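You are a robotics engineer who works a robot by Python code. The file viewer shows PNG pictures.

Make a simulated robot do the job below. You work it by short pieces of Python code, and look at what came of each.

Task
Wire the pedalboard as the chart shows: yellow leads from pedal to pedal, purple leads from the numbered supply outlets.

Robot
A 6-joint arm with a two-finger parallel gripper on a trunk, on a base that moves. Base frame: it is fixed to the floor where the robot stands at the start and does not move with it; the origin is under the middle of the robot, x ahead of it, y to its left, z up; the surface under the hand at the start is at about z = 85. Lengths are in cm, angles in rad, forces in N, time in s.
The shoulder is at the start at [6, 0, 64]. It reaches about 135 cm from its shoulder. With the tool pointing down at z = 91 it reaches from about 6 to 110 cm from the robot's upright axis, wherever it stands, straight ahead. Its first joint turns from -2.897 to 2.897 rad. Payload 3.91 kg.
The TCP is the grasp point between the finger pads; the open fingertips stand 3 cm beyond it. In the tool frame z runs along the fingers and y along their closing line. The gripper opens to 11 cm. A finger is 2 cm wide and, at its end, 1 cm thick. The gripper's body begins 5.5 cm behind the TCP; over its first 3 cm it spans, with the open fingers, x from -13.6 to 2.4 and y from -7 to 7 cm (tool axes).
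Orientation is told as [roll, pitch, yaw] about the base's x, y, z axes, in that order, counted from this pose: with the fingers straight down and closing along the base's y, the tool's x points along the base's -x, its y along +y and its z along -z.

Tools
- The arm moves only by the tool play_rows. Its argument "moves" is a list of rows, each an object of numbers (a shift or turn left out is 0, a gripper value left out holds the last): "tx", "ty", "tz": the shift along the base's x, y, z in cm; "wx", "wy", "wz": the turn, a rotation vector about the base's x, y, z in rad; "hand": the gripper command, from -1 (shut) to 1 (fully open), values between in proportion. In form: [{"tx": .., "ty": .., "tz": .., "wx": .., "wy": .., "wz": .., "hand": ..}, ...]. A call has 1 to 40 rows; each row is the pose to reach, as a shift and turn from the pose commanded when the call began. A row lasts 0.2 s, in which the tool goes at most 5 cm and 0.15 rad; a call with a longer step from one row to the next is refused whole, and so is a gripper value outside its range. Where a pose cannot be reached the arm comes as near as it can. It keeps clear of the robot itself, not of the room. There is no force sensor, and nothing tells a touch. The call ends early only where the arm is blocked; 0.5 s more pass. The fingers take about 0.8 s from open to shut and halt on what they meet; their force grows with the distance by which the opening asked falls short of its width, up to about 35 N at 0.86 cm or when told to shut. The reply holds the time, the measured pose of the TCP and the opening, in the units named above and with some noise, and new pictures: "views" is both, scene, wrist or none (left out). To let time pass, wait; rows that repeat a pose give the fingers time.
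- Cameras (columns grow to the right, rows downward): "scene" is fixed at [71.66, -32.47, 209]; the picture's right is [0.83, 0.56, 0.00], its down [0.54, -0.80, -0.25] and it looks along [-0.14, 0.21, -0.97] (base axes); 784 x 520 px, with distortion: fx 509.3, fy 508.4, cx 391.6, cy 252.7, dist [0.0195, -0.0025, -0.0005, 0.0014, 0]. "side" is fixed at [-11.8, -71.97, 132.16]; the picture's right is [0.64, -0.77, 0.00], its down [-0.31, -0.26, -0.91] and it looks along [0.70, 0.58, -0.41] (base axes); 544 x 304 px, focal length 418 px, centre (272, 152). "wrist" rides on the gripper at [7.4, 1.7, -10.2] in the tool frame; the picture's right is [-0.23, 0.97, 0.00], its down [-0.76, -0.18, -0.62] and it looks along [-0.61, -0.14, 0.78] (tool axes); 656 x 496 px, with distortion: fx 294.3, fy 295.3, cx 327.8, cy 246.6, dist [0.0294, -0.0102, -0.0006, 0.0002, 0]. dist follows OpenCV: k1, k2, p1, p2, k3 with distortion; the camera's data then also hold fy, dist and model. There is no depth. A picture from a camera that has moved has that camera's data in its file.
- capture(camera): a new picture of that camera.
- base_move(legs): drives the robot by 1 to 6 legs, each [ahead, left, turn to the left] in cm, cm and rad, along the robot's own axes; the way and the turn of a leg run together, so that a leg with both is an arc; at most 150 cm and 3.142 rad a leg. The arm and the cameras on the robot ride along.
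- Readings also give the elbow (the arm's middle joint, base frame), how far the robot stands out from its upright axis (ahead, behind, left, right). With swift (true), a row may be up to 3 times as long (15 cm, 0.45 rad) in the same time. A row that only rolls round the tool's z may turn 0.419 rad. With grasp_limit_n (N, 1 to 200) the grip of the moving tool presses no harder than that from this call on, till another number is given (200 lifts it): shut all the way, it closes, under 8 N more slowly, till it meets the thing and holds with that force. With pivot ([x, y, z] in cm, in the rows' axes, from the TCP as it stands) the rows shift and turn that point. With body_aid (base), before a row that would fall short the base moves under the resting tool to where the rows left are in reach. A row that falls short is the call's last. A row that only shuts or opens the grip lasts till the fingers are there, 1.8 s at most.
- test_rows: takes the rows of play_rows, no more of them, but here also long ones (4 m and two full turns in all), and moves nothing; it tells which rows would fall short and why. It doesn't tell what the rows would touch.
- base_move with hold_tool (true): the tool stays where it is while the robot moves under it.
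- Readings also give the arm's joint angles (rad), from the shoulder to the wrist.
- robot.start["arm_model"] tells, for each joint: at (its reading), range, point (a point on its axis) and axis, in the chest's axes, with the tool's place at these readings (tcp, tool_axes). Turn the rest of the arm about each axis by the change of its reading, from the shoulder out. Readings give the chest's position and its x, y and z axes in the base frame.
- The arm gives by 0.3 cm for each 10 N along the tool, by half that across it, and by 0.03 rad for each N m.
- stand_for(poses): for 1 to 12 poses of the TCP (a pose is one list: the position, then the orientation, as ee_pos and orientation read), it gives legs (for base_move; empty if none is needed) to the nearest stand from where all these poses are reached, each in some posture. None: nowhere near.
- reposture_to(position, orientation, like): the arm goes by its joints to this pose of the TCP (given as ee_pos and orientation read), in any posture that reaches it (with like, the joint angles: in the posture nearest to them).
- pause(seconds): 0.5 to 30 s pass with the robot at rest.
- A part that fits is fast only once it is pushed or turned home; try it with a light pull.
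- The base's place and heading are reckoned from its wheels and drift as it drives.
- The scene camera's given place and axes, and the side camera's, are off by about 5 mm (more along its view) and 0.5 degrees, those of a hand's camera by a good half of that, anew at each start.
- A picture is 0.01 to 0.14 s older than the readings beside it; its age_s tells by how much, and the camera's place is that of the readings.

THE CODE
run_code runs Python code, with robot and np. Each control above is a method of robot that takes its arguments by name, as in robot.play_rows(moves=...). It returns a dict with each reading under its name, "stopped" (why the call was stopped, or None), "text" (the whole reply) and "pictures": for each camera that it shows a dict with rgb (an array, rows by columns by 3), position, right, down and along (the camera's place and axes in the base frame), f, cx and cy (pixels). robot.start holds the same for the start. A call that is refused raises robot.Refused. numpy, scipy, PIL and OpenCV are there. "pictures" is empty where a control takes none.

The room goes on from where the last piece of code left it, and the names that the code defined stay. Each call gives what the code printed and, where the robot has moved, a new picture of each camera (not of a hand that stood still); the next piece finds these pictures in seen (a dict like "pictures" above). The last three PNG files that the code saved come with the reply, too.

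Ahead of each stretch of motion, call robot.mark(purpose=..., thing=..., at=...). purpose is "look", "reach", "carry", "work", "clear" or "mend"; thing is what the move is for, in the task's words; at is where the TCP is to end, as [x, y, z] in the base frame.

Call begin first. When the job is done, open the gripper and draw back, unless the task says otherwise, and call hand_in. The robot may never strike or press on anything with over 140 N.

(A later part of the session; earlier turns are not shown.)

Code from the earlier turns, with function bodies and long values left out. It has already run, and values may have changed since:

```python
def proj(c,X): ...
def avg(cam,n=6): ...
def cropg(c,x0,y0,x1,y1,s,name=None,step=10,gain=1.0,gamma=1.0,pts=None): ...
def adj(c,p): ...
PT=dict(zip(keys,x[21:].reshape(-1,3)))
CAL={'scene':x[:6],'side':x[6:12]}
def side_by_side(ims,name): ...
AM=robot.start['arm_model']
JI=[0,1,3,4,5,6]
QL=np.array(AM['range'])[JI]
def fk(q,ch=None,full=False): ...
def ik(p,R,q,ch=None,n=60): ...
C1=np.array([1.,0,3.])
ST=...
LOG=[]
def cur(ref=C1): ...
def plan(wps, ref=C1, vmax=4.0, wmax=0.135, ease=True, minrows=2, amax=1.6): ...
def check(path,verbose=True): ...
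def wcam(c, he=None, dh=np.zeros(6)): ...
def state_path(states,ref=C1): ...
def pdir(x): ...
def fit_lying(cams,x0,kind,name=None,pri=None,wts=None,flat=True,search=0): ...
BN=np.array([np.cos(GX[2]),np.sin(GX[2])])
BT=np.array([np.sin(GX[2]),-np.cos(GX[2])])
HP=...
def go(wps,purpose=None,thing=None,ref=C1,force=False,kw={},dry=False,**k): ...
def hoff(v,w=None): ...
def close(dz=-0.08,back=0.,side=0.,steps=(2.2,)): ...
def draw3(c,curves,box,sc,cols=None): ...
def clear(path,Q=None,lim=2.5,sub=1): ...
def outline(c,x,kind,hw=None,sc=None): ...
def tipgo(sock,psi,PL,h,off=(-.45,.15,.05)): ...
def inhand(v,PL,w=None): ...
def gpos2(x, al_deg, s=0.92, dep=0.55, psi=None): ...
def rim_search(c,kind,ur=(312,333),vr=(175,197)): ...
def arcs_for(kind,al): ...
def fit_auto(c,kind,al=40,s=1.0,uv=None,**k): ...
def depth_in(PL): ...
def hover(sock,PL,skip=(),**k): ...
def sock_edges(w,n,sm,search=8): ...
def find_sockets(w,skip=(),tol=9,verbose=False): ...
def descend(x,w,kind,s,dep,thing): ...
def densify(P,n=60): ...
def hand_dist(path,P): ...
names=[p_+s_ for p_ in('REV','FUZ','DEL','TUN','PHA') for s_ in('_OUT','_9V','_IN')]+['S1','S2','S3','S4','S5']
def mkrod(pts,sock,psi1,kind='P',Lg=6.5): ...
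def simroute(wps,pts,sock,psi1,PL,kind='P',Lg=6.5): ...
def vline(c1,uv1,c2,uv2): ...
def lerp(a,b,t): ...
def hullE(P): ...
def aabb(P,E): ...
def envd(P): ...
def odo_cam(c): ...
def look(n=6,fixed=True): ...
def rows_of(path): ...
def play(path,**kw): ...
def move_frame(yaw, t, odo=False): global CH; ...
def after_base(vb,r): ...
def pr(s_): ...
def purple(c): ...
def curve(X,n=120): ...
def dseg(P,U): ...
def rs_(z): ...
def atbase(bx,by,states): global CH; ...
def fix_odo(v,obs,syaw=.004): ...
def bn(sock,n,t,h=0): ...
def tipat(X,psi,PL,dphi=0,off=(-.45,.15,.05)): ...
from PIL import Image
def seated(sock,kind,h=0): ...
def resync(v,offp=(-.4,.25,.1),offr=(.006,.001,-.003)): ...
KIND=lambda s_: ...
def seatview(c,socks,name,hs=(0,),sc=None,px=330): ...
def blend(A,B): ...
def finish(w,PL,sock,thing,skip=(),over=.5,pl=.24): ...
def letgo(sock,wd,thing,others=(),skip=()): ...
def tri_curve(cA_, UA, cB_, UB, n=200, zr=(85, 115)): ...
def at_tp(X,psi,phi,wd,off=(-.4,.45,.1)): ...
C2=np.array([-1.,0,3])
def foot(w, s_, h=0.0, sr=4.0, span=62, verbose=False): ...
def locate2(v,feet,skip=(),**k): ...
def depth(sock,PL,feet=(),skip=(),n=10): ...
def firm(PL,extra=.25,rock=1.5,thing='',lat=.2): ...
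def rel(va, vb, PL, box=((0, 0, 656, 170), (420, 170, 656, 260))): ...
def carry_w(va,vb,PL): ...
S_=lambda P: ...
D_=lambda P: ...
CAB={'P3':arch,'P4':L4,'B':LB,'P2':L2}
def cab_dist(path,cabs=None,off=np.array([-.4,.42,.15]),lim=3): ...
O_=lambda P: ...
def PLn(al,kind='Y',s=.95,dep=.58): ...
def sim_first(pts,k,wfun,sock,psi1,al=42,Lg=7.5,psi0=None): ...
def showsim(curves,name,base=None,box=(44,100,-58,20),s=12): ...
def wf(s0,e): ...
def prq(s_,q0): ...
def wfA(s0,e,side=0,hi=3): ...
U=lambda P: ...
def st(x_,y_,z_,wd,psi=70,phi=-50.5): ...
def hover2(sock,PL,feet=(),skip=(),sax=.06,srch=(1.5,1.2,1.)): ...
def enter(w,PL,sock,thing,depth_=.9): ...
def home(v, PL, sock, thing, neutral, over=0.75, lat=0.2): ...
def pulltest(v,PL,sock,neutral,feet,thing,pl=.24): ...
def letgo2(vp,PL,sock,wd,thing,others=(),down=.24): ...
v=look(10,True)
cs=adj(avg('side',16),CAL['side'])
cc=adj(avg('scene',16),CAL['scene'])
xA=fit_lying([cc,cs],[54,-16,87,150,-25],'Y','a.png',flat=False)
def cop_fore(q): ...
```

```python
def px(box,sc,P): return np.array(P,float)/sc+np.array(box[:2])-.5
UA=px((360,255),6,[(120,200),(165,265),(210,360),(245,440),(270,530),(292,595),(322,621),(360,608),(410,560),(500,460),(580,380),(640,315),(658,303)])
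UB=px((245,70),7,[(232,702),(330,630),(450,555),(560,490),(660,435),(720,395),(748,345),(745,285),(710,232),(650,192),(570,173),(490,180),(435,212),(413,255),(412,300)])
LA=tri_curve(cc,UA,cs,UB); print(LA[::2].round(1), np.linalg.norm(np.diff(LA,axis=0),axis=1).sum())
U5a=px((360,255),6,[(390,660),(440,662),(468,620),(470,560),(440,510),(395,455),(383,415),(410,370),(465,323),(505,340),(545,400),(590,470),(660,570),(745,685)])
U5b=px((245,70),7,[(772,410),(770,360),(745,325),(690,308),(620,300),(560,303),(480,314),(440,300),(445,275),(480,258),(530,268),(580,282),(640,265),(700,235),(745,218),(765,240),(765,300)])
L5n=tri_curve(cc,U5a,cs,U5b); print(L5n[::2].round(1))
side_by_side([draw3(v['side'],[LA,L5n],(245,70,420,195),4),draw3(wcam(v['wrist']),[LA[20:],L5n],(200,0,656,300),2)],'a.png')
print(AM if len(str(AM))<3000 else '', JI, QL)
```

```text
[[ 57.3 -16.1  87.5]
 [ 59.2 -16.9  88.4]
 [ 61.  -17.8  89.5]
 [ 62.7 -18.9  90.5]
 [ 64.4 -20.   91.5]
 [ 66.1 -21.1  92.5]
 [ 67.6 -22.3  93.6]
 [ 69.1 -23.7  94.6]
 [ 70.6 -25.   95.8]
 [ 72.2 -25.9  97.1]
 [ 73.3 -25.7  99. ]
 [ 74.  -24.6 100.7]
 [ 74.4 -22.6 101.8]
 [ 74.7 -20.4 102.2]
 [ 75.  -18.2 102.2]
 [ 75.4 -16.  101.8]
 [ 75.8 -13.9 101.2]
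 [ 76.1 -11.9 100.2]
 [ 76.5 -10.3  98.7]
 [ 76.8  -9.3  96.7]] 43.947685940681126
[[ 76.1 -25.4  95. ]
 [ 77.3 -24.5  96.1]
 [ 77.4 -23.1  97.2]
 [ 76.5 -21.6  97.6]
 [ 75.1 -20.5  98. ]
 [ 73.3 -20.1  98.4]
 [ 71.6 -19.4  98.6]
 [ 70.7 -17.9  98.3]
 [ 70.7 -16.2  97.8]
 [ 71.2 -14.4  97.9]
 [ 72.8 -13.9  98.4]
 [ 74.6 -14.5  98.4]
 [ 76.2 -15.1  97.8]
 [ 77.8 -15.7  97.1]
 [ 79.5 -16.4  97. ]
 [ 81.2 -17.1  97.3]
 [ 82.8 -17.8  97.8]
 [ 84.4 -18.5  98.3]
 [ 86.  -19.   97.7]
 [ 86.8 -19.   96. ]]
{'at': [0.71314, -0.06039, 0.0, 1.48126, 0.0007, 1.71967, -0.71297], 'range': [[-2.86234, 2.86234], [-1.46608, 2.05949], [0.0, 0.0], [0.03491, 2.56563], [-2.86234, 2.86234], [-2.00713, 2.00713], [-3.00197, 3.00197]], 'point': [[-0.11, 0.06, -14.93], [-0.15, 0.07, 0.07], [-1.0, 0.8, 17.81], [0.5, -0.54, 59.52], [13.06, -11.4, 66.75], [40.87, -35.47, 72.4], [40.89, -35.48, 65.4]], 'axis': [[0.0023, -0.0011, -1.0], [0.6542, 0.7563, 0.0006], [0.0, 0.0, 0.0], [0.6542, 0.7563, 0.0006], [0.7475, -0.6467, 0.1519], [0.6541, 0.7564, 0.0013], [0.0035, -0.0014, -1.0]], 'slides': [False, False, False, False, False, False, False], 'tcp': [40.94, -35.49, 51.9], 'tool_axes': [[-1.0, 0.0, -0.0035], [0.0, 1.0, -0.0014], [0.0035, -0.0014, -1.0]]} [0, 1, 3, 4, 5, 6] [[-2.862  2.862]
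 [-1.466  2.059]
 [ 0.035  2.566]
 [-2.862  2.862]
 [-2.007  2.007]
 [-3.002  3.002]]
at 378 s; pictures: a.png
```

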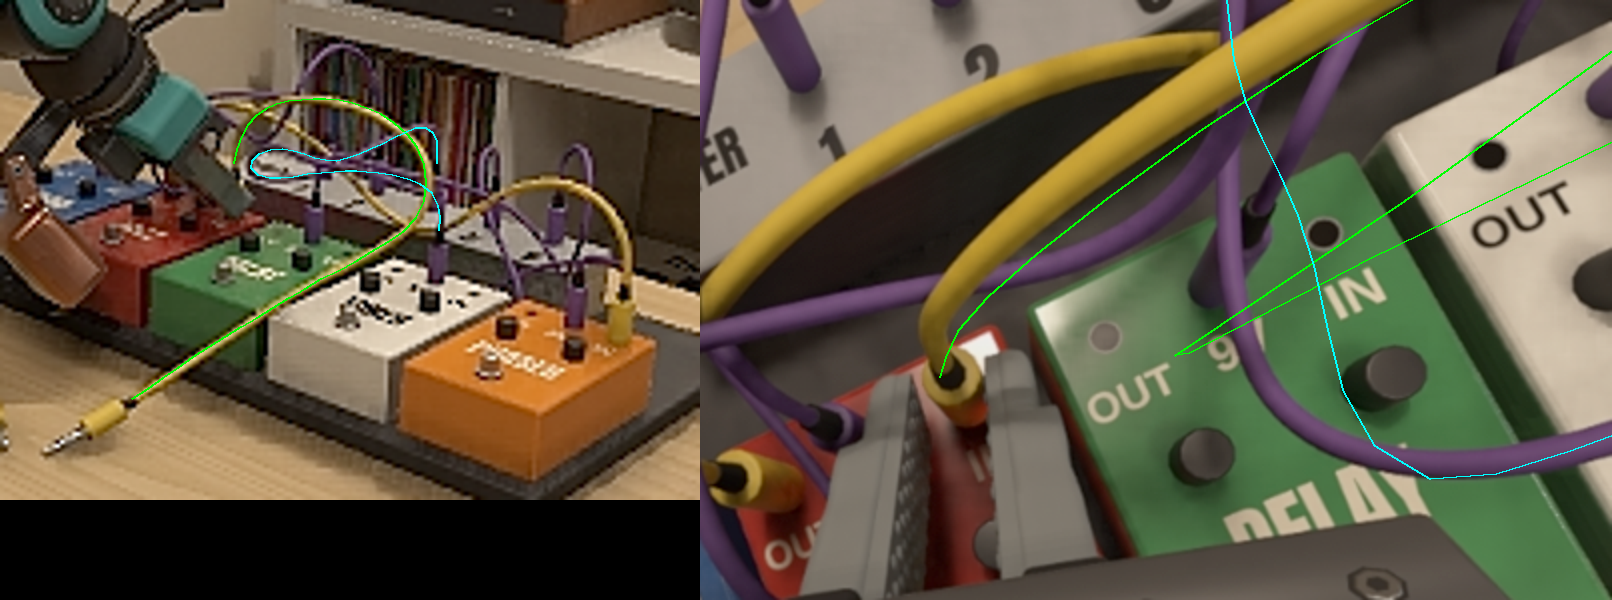

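```python
CAB['A']=LA; CAB['P5']=L5n
def cop_fore(q):
    p,R,J,_=fk(q,full=True)
    P=p+HP['copper']@R.T
    A,B=J[3],J[4]; d=B-A; t=np.clip((P-A)@d/(d@d),-1,1); return np.linalg.norm(P-A-t[:,None]*d,axis=1).min()
D=[(round(cop_fore(np.array(r['joint angles'])[JI]),1),i,np.array(r['joint angles'])[JI][3:].round(2)) for i,(p,R,r) in enumerate(LOG)]
for d in sorted(D,key=lambda t:t[0])[:8]: print(d, 'short' in LOG[d[1]][2]['text'])
for i,(p,R,r) in enumerate(LOG):
    if 'short' in r['text']: print(i,r['text'][:600])
for phi in (-31,-27):
  for psi in (160,):
    g=gpos2(xA,40,s=.82,dep=.58); s_=np.r_[g,psi,phi,3.]
    path=state_path([s_]); q,e=ik(path[0][0],path[0][1],ST['q'],n=300); print(s_,q,e,cop_fore(q),clear(path,[q],lim=4),cab_dist(path,off=0))
```

```text
(np.float64(3.7), 113, array([ 0.4 ,  1.9 , -2.61])) True
(np.float64(4.1), 91, array([-0.45,  1.84,  2.62])) False
(np.float64(4.1), 92, array([-0.45,  1.84,  2.62])) False
(np.float64(4.3), 124, array([ 0.43,  1.82, -2.57])) False
(np.float64(4.5), 93, array([-0.1 ,  1.95,  2.09])) False
(np.float64(4.6), 125, array([ 0.43,  1.77, -2.59])) False
(np.float64(4.6), 126, array([ 0.43,  1.77, -2.59])) False
(np.float64(4.7), 112, array([ 0.48,  1.79, -2.39])) False
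113 clock: 274.0
ee_pos: [52.75, -16.93, 93.64]
orientation: [-0.002, -0.801, 1.933]
grip_width: 3.08
joint angles: [0.668, -0.033, 0.0, 1.97, 0.4, 1.899, -2.613]
elbow: [16.32, 2.43, 123.3]
out of reach, approached as far as the arm can: row 3 (row 3: the arm would meet the robot's body; short by 0.9 cm and 0.087 rad)
joints allow a turn about the tool's z of: [5.061, 0.0]
robot x, y, heading: [8.27, 4.57, -0.006]
stands out: [56.1, 30.5, 30.5, 41.9]
chest position: [14.42, 3.99, 63.86]
chest axes: [[1.0, -0.006, -0.0025], [0.006, 1.0, 0.0012], [0.0025, -0.0012, 1.0]]
[ 56.036 -15.697  86.212 160.    -31.      3.   ] [ 0.415  0.015  1.942 -0.037  1.725 -3.209] 0.00010006411443127855 3.9664262629937723 {'body-pedals': (2.5, 0), 'body-knobs': (3.5, 0), 'cam-pedals': (1.3, 0), 'cam-knobs': (0.9, 0), 'finger-table': (1.0, 0)} {'A-body': (2.8, 0), 'A-cam': (-0.9, 0), 'A-fing': (0.5, 0), 'P5-cam': (2.3, 0)}
[ 56.036 -15.697  86.212 160.    -27.      3.   ] [ 0.417 -0.013  1.959 -0.034  1.666 -3.211] 1.057355060717958e-05 4.576997964852926 {'body-pedals': (3.1, 0), 'cam-pedals': (2.2, 0), 'cam-knobs': (1.6, 0), 'finger-table': (1.0, 0)} {'A-cam': (-0.5, 0), 'A-fing': (0.6, 0), 'P5-cam': (2.1, 0)}
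at 378 s; pictures: none, as the robot has not moved
```

```python
def dry(wps,**k):
    path=go(wps,dry=True,**k); Q,m,bad=check(path,False); print('cop-fore %.1f'%min(cop_fore(q) for q in Q), cab_dist(path)); return path
c=cur(); zt=ST['R'][:,2]
OFF=np.array([-.42,.4,.15])
gA=gpos2(xA,44,s=.82,dep=.58)-OFF
W=[np.r_[c[:3]-zt*3.5,162,44.4,1.7],
   np.r_[69.5,-8.5,101.5,150,32,2.0],
   np.r_[60,-12,103,70,6,3.],
   np.r_[55.5,-14.5,100,-100,-4,3.],
   np.r_[54.6,-15.4,93.5,-182,-20,3.],
   np.r_[gA+[-1.0,.25,2.8],-193.5,-27,3.]]
path=dry(W,wmax=.146)
print(np.array([s for p,R,s in path])[::3].round(1))
for s_ in ([*gA,-193.5,-27,3.],[*gA,-194.5,-27,3.]):
    prq(s_,[.4,0,1.95,0,1.66,2.9])
for psi,al in ((-185,44),(-190,44),(-180,44),(-195,44),(-185,46)):
    s_=tipgo('TUN_OUT',psi,PLn(al,s=.82),-2.95); s_[5]=1.7; prq(s_,[.4,0,1.95,0,.6,2.7])
```

```text
rows 48 ikerr 0.01 margin [2.455 1.214 0.502 2.587 0.297 0.027] qend [ 0.404 -0.035  1.932 -0.08   1.71   2.975]
{'copper-pedals': (1.7, 0), 'finger-pedals': (1.2, 0), 'finger-knobs': (1.2, 0), 'finger-plugs': (0.2, 0)}
cop-fore 4.1 {'P3-fing': (2.7, 1), 'P4-fing': (0.7, 0), 'B-fing': (2.2, 0), 'A-cam': (2.2, 47), 'A-fing': (1.0, 0), 'P5-cam': (1.2, 47)}
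[[  77.1   -9.1   94.3  162.    44.4    1.7]
 [  70.    -8.5  101.3  151.8   33.3    2. ]
 [  65.6   -9.1  102.3  130.1   21.8    2.4]
 [  62.6  -10.3  102.8  106.9   13.6    2.7]
 [  60.7  -11.6  103.    82.9    7.9    3. ]
 [  59.5  -12.3  103.    58.5    4.8    3. ]
 [  58.5  -12.7  102.8   34.     3.     3. ]
 [  57.7  -13.1  102.6    9.4    1.7    3. ]
 [  57.1  -13.5  102.1  -15.2    0.7    3. ]
 [  56.5  -13.8  101.6  -39.8   -0.2    3. ]
 [  56.1  -14.1  101.   -64.4   -1.4    3. ]
 [  55.7  -14.4  100.3  -89.    -3.     3. ]
 [  55.3  -14.6   99.5 -113.5   -5.4    3. ]
 [  55.   -14.8   98.3 -137.8   -9.     3. ]
 [  54.7  -15.1   96.2 -161.9  -14.     3. ]
 [  54.7  -15.5   92.6 -185.3  -21.5    3. ]]
[  56.5  -16.1   86.1 -193.5  -27.     3. ] q [ 0.4  -0.01  1.95 -0.08  1.66  2.98] marg 0.02 err 0.0 {'finger-table': 0.8} {'A-cam': (0.2, 0), 'A-fing': (0.1, 0), 'P5-cam': (0.7, 0)}
[  56.5  -16.1   86.1 -194.5  -27.     3. ] q [ 0.4  -0.01  1.95 -0.07  1.66  3.  ] marg 0.01 err 0.0 {'finger-table': 0.8} {'A-cam': (-0.0, 0), 'A-fing': (0.1, 0), 'P5-cam': (0.9, 0)}
[  77.1  -22.9   93.5 -185.    44.     1.7] q [ 0.5  -0.08  1.99  0.54  0.58  2.37] marg 0.58 err 0.0 {'copper-pedals': 1.4, 'finger-pedals': 0.4, 'finger-knobs': 1.3, 'finger-plugs': 0.1} {'A-body': (1.8, 0), 'A-copper': (-0.0, 0), 'A-fing': (0.7, 0), 'P5-body': (0.3, 0), 'P5-fing': (0.3, 0)}
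[  77.1  -22.9   93.5 -190.    44.     1.7] q [ 0.47 -0.09  2.    0.42  0.53  2.55] marg 0.45 err 0.0 {'copper-pedals': 1.0, 'finger-pedals': 0.4, 'finger-knobs': 1.2, 'finger-plugs': 0.2} {'A-copper': (-0.1, 0), 'A-fing': (1.1, 0), 'P5-body': (0.0, 0), 'P5-fing': (-0.1, 0)}
[  77.1  -22.8   93.5 -180.    44.     1.7] q [ 0.52 -0.07  1.98  0.63  0.64  2.22] marg 0.59 err 0.0 {'copper-pedals': 1.1, 'finger-pedals': 0.4, 'finger-knobs': 1.4, 'finger-plugs': -0.1} {'A-body': (1.6, 0), 'A-copper': (0.7, 0), 'A-fing': (0.4, 0), 'P5-body': (0.5, 0), 'P5-fing': (0.4, 0)}
[  77.1  -23.    93.5 -195.    44.     1.7] q [ 0.44 -0.1   2.    0.28  0.49  2.76] marg 0.25 err 0.0 {'copper-pedals': 0.7, 'copper-knobs': 2.0, 'finger-pedals': 0.4, 'finger-knobs': 1.1, 'finger-plugs': 0.3} {'A-body': (1.7, 0), 'A-copper': (-0.1, 0), 'A-fing': (1.4, 0), 'P5-body': (-0.2, 0), 'P5-copper': (1.7, 0), 'P5-fing': (-0.5, 0)}
[  77.1  -22.9   93.5 -185.    46.     1.7] q [ 0.5  -0.09  2.01  0.6   0.55  2.31] marg 0.56 err 0.0 {'copper-pedals': 1.1, 'finger-pedals': 0.4, 'finger-knobs': 1.2, 'finger-plugs': 0.1} {'A-body': (1.7, 0), 'A-copper': (-0.3, 0), 'A-fing': (0.6, 0), 'P5-body': (0.2, 0), 'P5-fing': (0.4, 0)}
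at 378 s; pictures: none, as the robot has not moved
```

```python
W[-1]=np.r_[gA+[-1.0,.25,2.8],-193,-26.5,3.]
path=plan(W,wmax=.146)
robot.mark(purpose='clear',thing='yellow lead in FUZZ IN',at=[float(t) for t in path[2][0]])
go(W,'reach','second plug of the yellow lead from FUZZ IN',wmax=.146)
v=look(10); w=wcam(v['wrist']); print('hoff',hoff(v,w))
x=fit_lying([w,v['side']],xA,'Y','a.png',flat=False)
Image.fromarray(v['wrist']['rgb']).resize((1312,992),Image.LANCZOS).save('b.png')
cropg(v['side'],200,60,440,210,5,'c.png',gamma=.8,step=0)
```

```text
rows 48 ikerr 0.01 margin [2.455 1.214 0.502 2.587 0.305 0.035] qend [ 0.403 -0.039  1.934 -0.082  1.702  2.967]
{'copper-pedals': (1.7, 0), 'finger-pedals': (1.2, 0), 'finger-knobs': (1.2, 0), 'finger-plugs': (0.2, 0)}
t 388.6 ee-cmd [-0.499  0.111  0.167] dR [-0.    -0.    -0.002] grip 2.86 q [ 0.405 -0.054  1.944 -0.082  1.703  2.965]
view 164 camTCP-cmd [-0.539  0.215  0.319] dR [ 0.003 -0.001 -0.003]
hoff [-0.535  0.225  0.319]
plug [ 55.189 -15.39   86.699 159.371 -19.583]
at 389 s; pictures: scene, wrist, side, a.png, b.png, c.png
```

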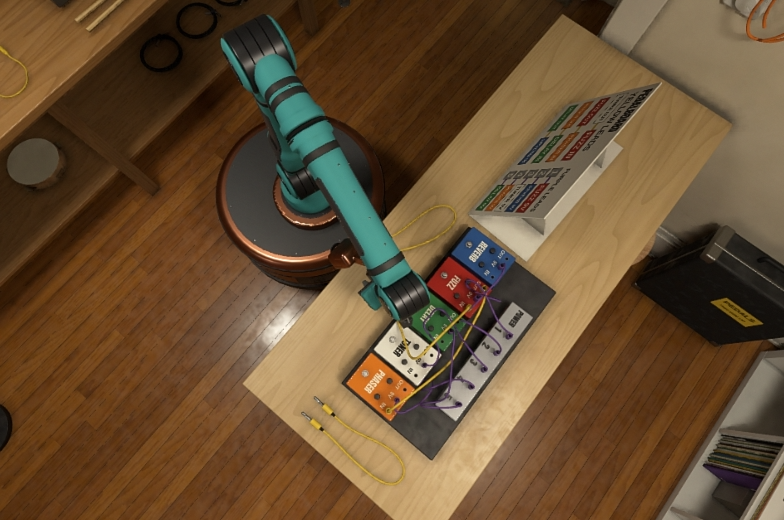

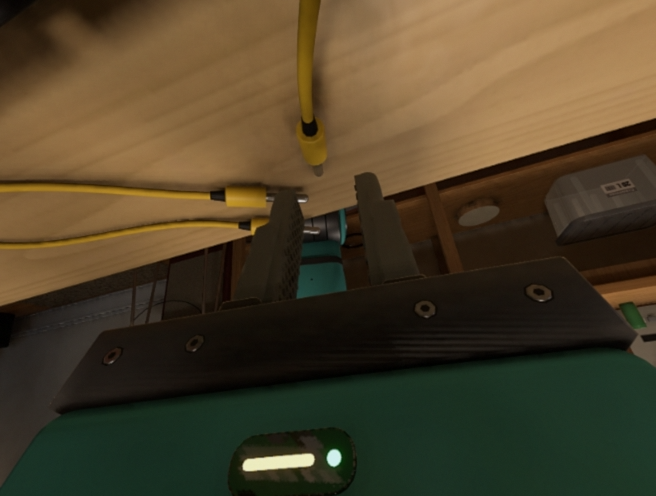

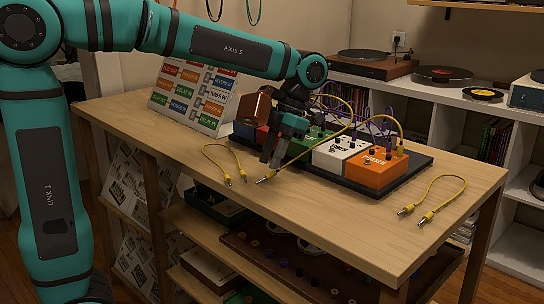

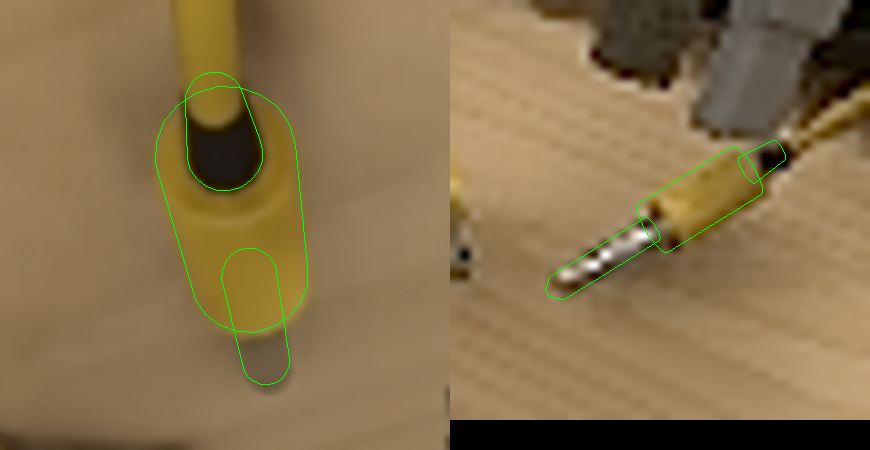

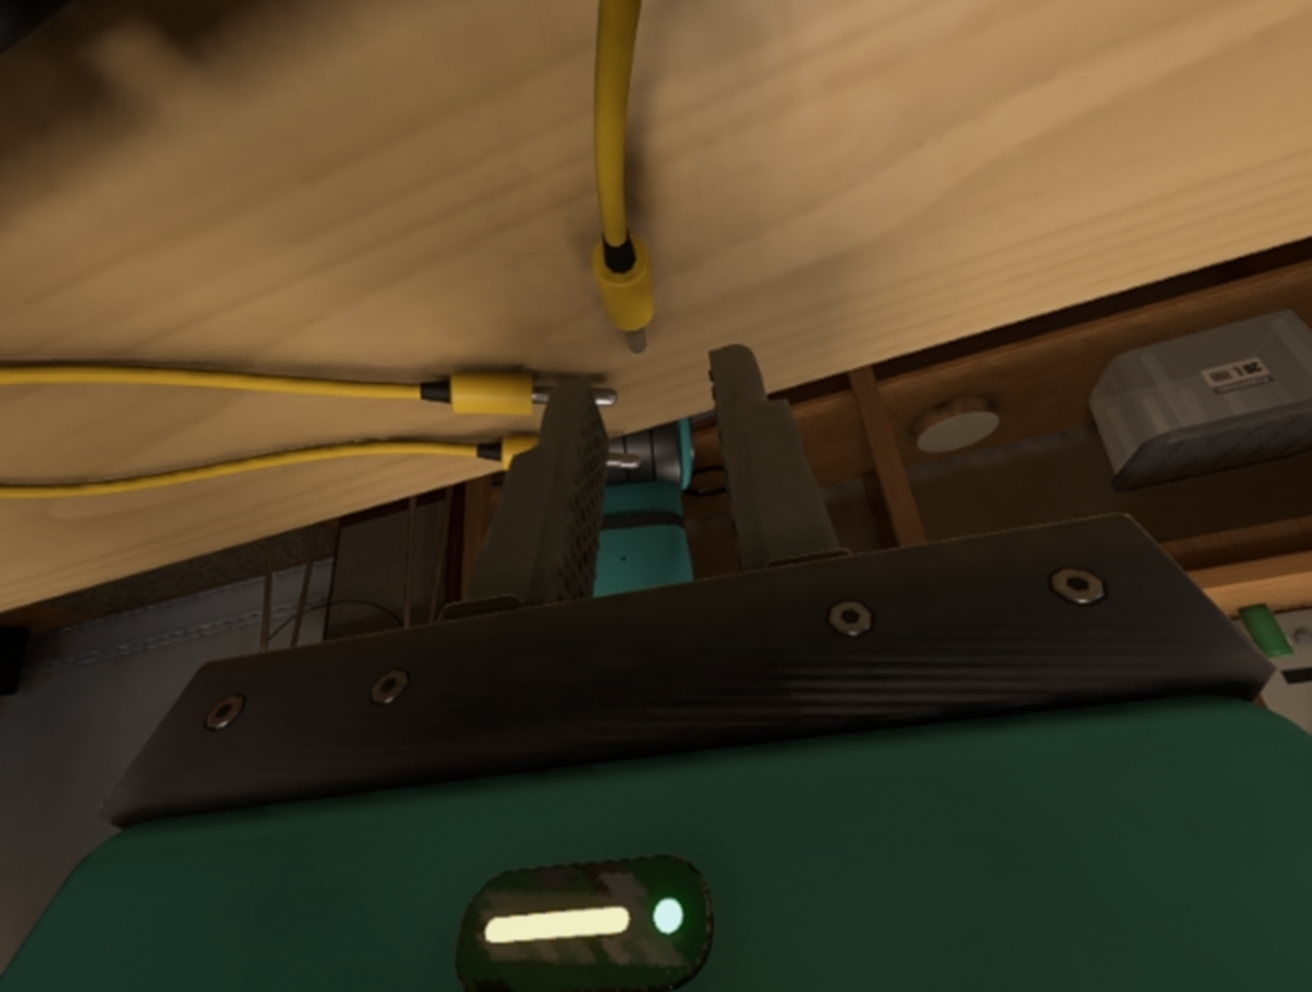

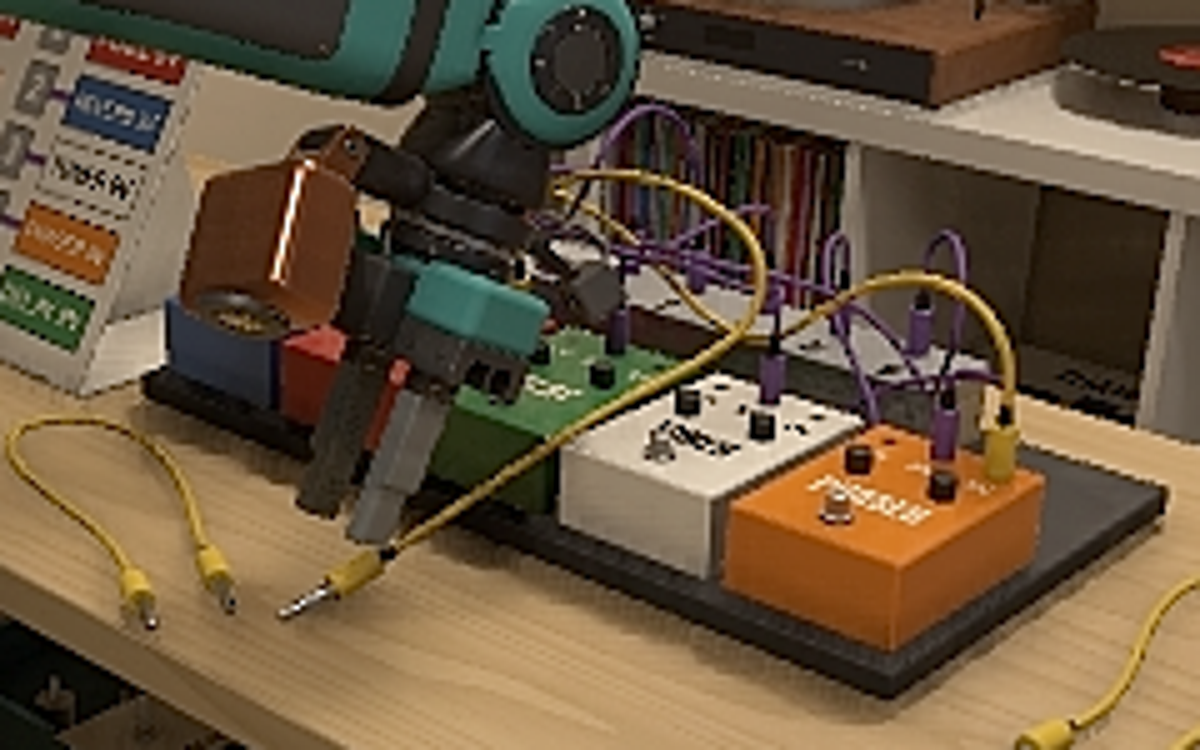

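```python
thing='second plug of the yellow lead from FUZZ IN'
v,im=descend(x,w,'Y',.82,.58,thing)
w=wcam(v['wrist']); vs=adj(avg('side',6),CAL['side'])
x2=fit_lying([w,vs],x,'Y','b.png',flat=False)
p,R=w['hand']; print('corner',p+R@C1,'aim',gpos2(x2,44,s=.82,dep=.58), 'in tool',((gpos2(x2,44,s=.82,dep=.58)-(p+R@C1))@R))
side_by_side([im,cropg(v['wrist'],220,100,440,290,3,gamma=.7,step=20)],'a.png')
```

```text
d [ 0.916 -0.012 -2.851]
rows 3 ikerr 0.00 margin [2.461 1.434 0.606 2.782 0.318 0.024] qend [ 0.397 -0.012  1.96  -0.078  1.65   2.977]
{'finger-table': (0.8, 2), 'cam-pedals': (2.1, 2)}
t 389.6 ee-cmd [-0.445  0.271  0.058] dR [-0. -0.  0.] grip 2.86 q [ 0.396 -0.028  1.97  -0.079  1.653  2.978]
view 165 camTCP-cmd [-0.431  0.191  0.254] dR [0.002 0.001 0.001]
plug [ 54.856 -15.368  86.29  159.082 -17.474]
corner [ 55.94  -15.663  86.265] aim [ 55.491 -15.61   85.896] in tool [-0.237  0.05   0.531]
at 390 s; pictures: scene, wrist, side, b.png, a.png
```

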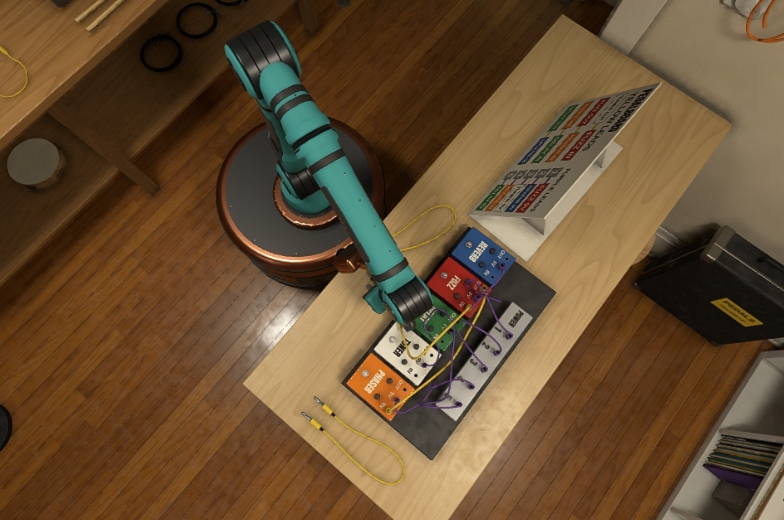

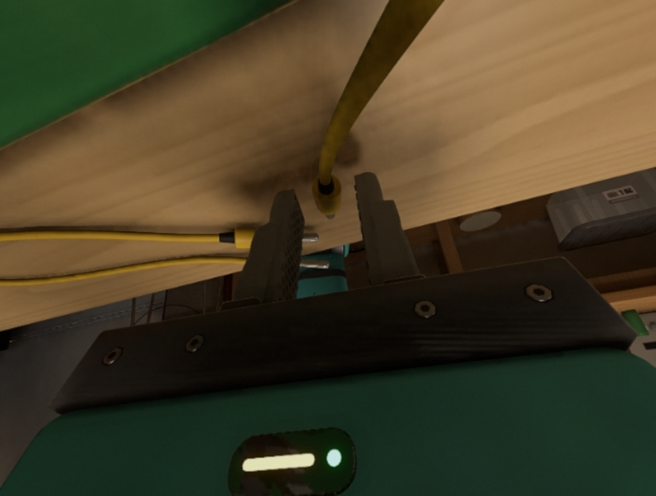

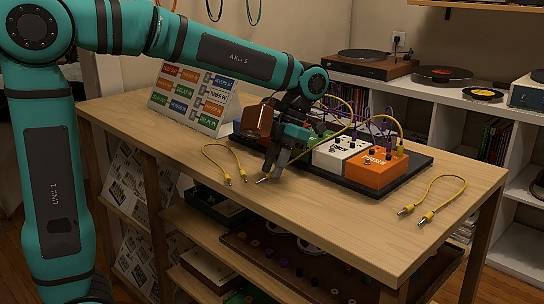

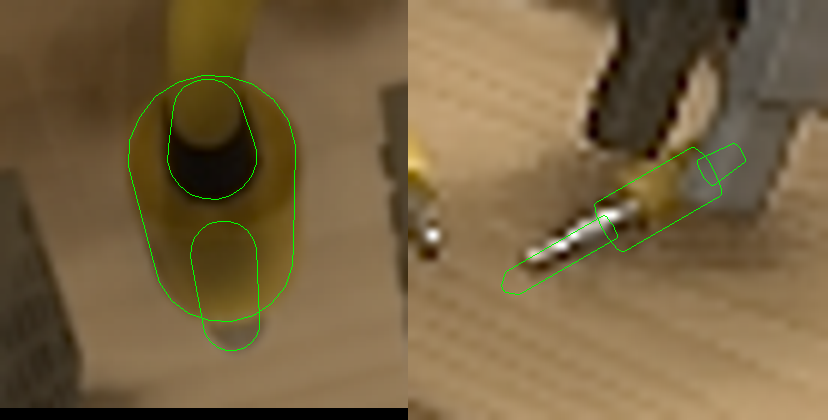

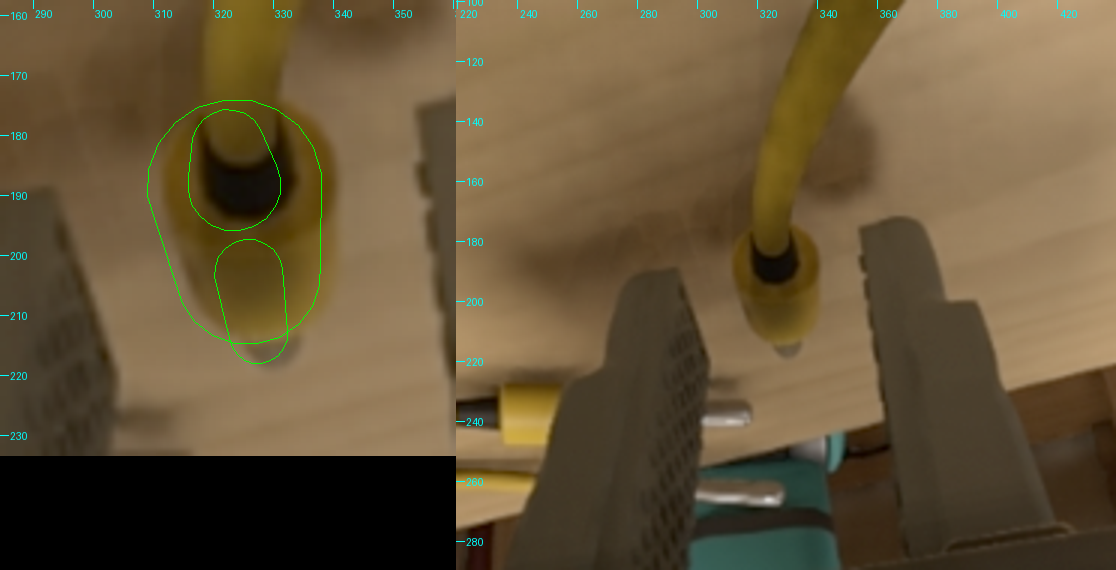

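```python
close(dz=-0.06,back=0.,side=0.08,steps=(2.2,1.6))
v=look(12); PL=fit_auto(v['wrist'],'Y',al=44,s=.85,uv=(321.5,185.5),sax=.1)
w=wcam(v['wrist']); print({k:PL[k] for k in ('E','a','tip','tilt','al')})
side_by_side([PL['im'],outline(v['side'],inhand(v,PL,w),'Y')],'a.png')
```

```text
t 390.9 ee-cmd [-0.317  0.189  0.138] dR [ 0.003  0.003 -0.002] grip 1.22 q [ 0.398 -0.026  1.97  -0.079  1.655  2.974]
view 166 camTCP-cmd [-0.495  0.104  0.232] dR [ 0.005  0.004 -0.001]
E [ 1.287 -0.     2.108] axial 0.01 tilt 1.6 ytilt 0.2 tip [-2.752  0.019  6.059] {'front': (13, 0.28), 'rear': (27, 0.42), 'base': (12, 0.46)}
start (321.5, 185.5) corner ahead of rear face 0.84, axis above corner 0.44
{'E': array([ 1.287, -0.   ,  2.108]), 'a': array([-0.715,  0.003,  0.699]), 'tip': array([-2.752,  0.019,  6.059]), 'tilt': np.float64(1.6249441484731415), 'al': 44}
at 391 s; pictures: scene, wrist, side, a.png
```

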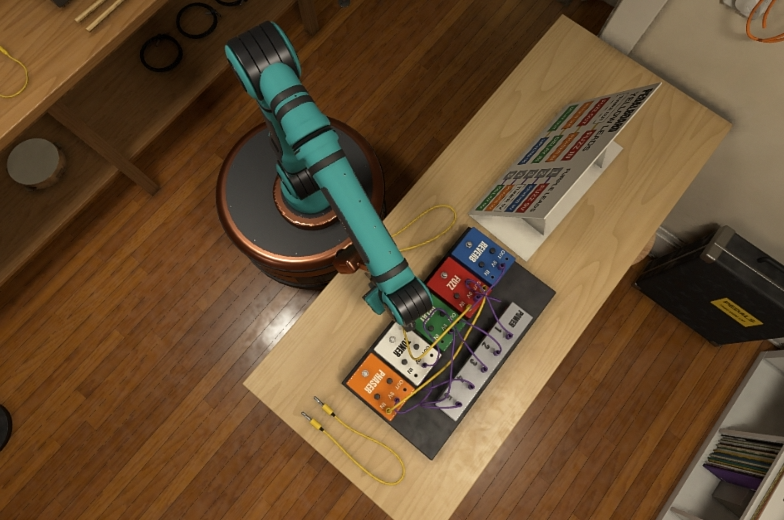

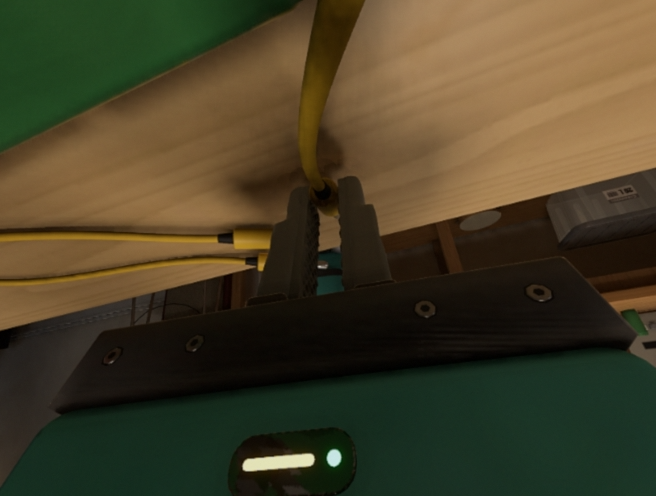

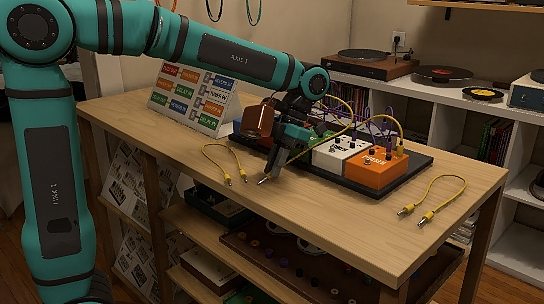

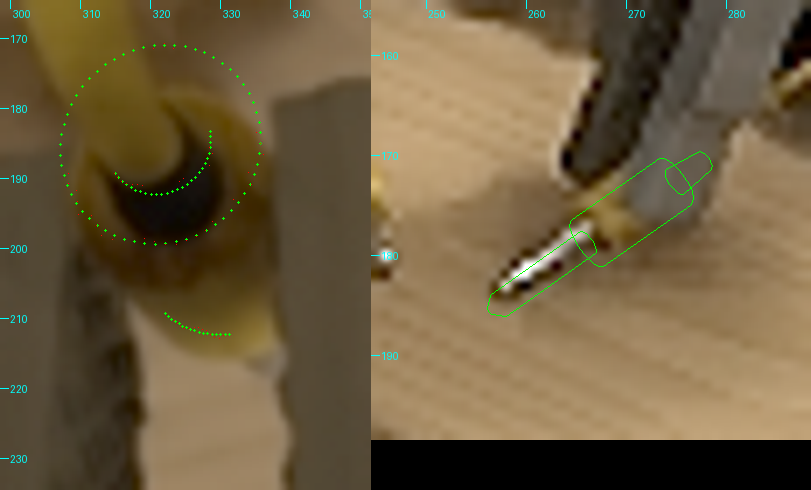

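```python
PL=fit_auto(v['wrist'],'Y',al=46,s=.85,uv=(324,191.5),sax=.2)
print({k:PL[k] for k in ('E','a','tip','tilt','al')})
side_by_side([cropg(v['wrist'],295,160,360,235,8,gamma=.55,step=10),PL['im'],outline(v['side'],inhand(v,PL,w),'Y')],'a.png')
```

```text
E [0.931 0.005 2.075] axial 0.26 tilt -2.8 ytilt -0.6 tip [-2.935 -0.054  6.194] {'tip': (11, 0.05), 'front': (16, 0.09), 'rear': (47, 0.28), 'base': (27, 0.11)}
start (324, 191.5) corner ahead of rear face 0.59, axis above corner 0.68
{'E': array([0.931, 0.005, 2.075]), 'a': array([-0.684, -0.01 ,  0.729]), 'tip': array([-2.935, -0.054,  6.194]), 'tilt': np.float64(-2.8081391927902963), 'al': 46}
at 391 s; pictures: a.png
```

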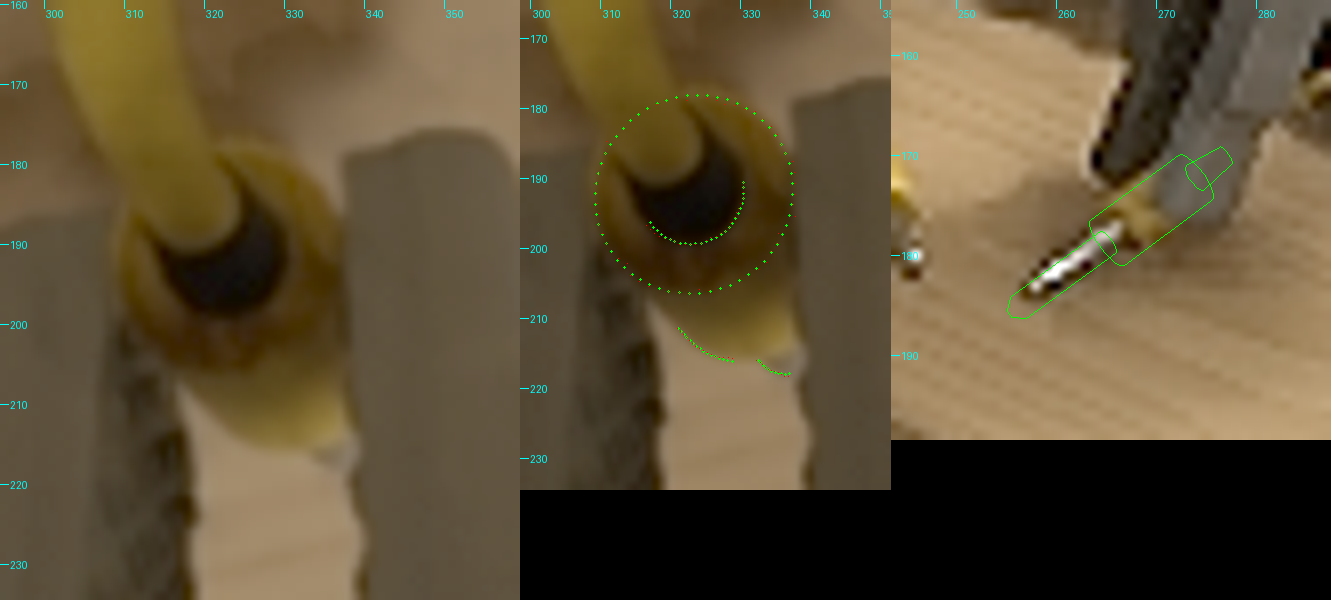

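```python
PL=fit_auto(v['wrist'],'Y',al=44,s=.88,uv=(323.3,192.3),sax=.05)
print({k:PL[k] for k in ('E','a','tip','tilt','al')})
side_by_side([PL['im'],outline(v['side'],inhand(v,PL,w),'Y')],'a.png')
offt=(-.45,.25,.15); sock='TUN_OUT'; c=cur(); print(c)
psi=-186
W=[np.r_[c[:3]+[0.3,0,3.],-192,-22,0],
   np.r_[60,-18.5,96.5,-189,5,0],
   tipat(bn(sock,-8.5,0.3,4.0),psi,PL,-10,off=offt),
   tipat(bn(sock,-3.5,0.3,1.9),psi,PL,-1,off=offt),
   tipat(bn(sock,0,0,.6),psi,PL,0,off=offt)]
for s_ in W: print(s_.round(1))
path=dry(W,vmax=3.)
for p,R,s in path: print((p+R@PL['tip']+offt).round(1), s[3:5].round(0))
```

```text
E [1.036 0.028 1.881] axial 0.05 tilt -1.5 ytilt -0.9 tip [-2.777 -0.062  6.049] {'front': (17, 0.09), 'rear': (48, 0.3), 'base': (27, 0.1)}
start (323.3, 192.3) corner ahead of rear face 0.83, axis above corner 0.73
{'E': array([1.036, 0.028, 1.881]), 'a': array([-0.675, -0.016,  0.738]), 'tip': array([-2.777, -0.062,  6.049]), 'tilt': np.float64(-1.5492350785652877), 'al': 44}
[  56.355  -15.937   85.951 -193.     -26.5      0.   ]
[  56.7  -15.9   89.  -192.   -22.     0. ]
[  60.   -18.5   96.5 -189.     5.     0. ]
[  69.6  -22.8  100.1 -186.    32.5    0. ]
[  73.8  -23.1   98.2 -186.    41.5    0. ]
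[  77.2  -23.    96.9 -186.    42.5    0. ]
rows 13 ikerr 0.00 margin [2.327 1.272 0.616 2.421 0.358 0.034] qend [ 0.49  -0.088  1.924  0.439  0.651  2.488]
{'finger-table': (1.9, 0), 'finger-plugs': (0.5, 12)}
cop-fore 4.7 {'B-fing': (3.0, 12), 'P2-fing': (2.3, 12), 'A-cam': (1.3, 0), 'A-fing': (0.6, 12), 'P5-cam': (0.2, 0), 'P5-fing': (-0.4, 12)}
[ 51.4 -14.6  86.1] [-193.  -25.]
[ 51.8 -14.7  88. ] [-192.  -21.]
[ 52.7 -15.3  90.1] [-191.  -14.]
[ 53.8 -16.1  91.6] [-190.   -6.]
[ 55.2 -17.1  92.8] [-189.    1.]
[ 57.  -18.2  93.7] [-189.    8.]
[ 59.7 -19.6  94.6] [-188.   16.]
[ 62.9 -21.   95.3] [-187.   23.]
[ 66.4 -22.1  95.7] [-186.   30.]
[ 69.9 -22.5  94.9] [-186.   37.]
[ 72.7 -22.7  93.5] [-186.   42.]
[ 75.  -22.7  92.6] [-186.   42.]
[ 76.1 -22.7  92.2] [-186.   42.]
at 391 s; pictures: a.png
```

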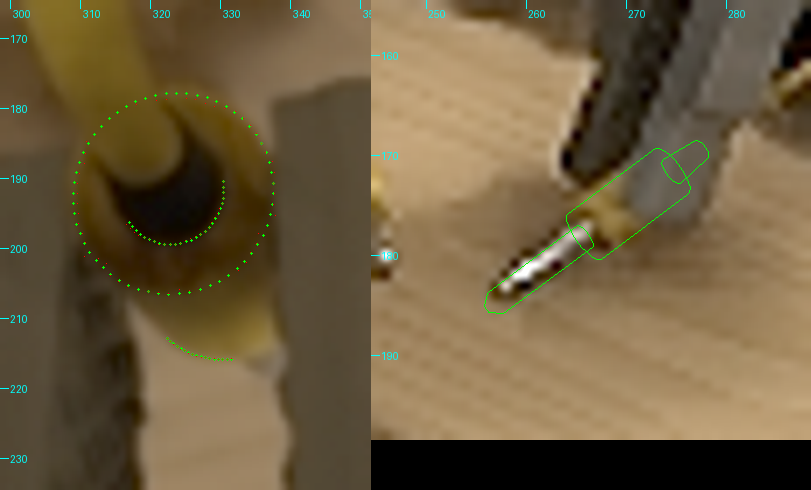

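```python
thing='yellow lead FUZZ IN to TUNER OUT'
go(W[:4],'carry',thing,vmax=3.)
v=look(10); w=wcam(v['wrist'])
cropg(v['wrist'],130,0,560,330,3,'a.png',gamma=.7,step=20,pts=proj(w,[PT[n] for n in names]))
cropg(v['side'],240,30,440,190,6,'b.png',gamma=.8,step=0)
cropg(v['scene'],360,260,520,420,6,'c.png',gamma=.8,step=0)
```

```text
rows 12 ikerr 0.00 margin [2.328 1.272 0.616 2.431 0.358 0.033] qend [ 0.521 -0.138  1.943  0.432  0.706  2.48 ]
{'finger-table': (1.9, 0)}
t 394.0 ee-cmd [-0.43   0.427  0.249] dR [-0.     0.006 -0.004] grip 1.22 q [ 0.518 -0.154  1.95   0.419  0.712  2.494]
view 167 camTCP-cmd [-0.466  0.256  0.349] dR [ 0.     0.005 -0.002]
at 394 s; pictures: scene, wrist, side, a.png, b.png, c.png
```

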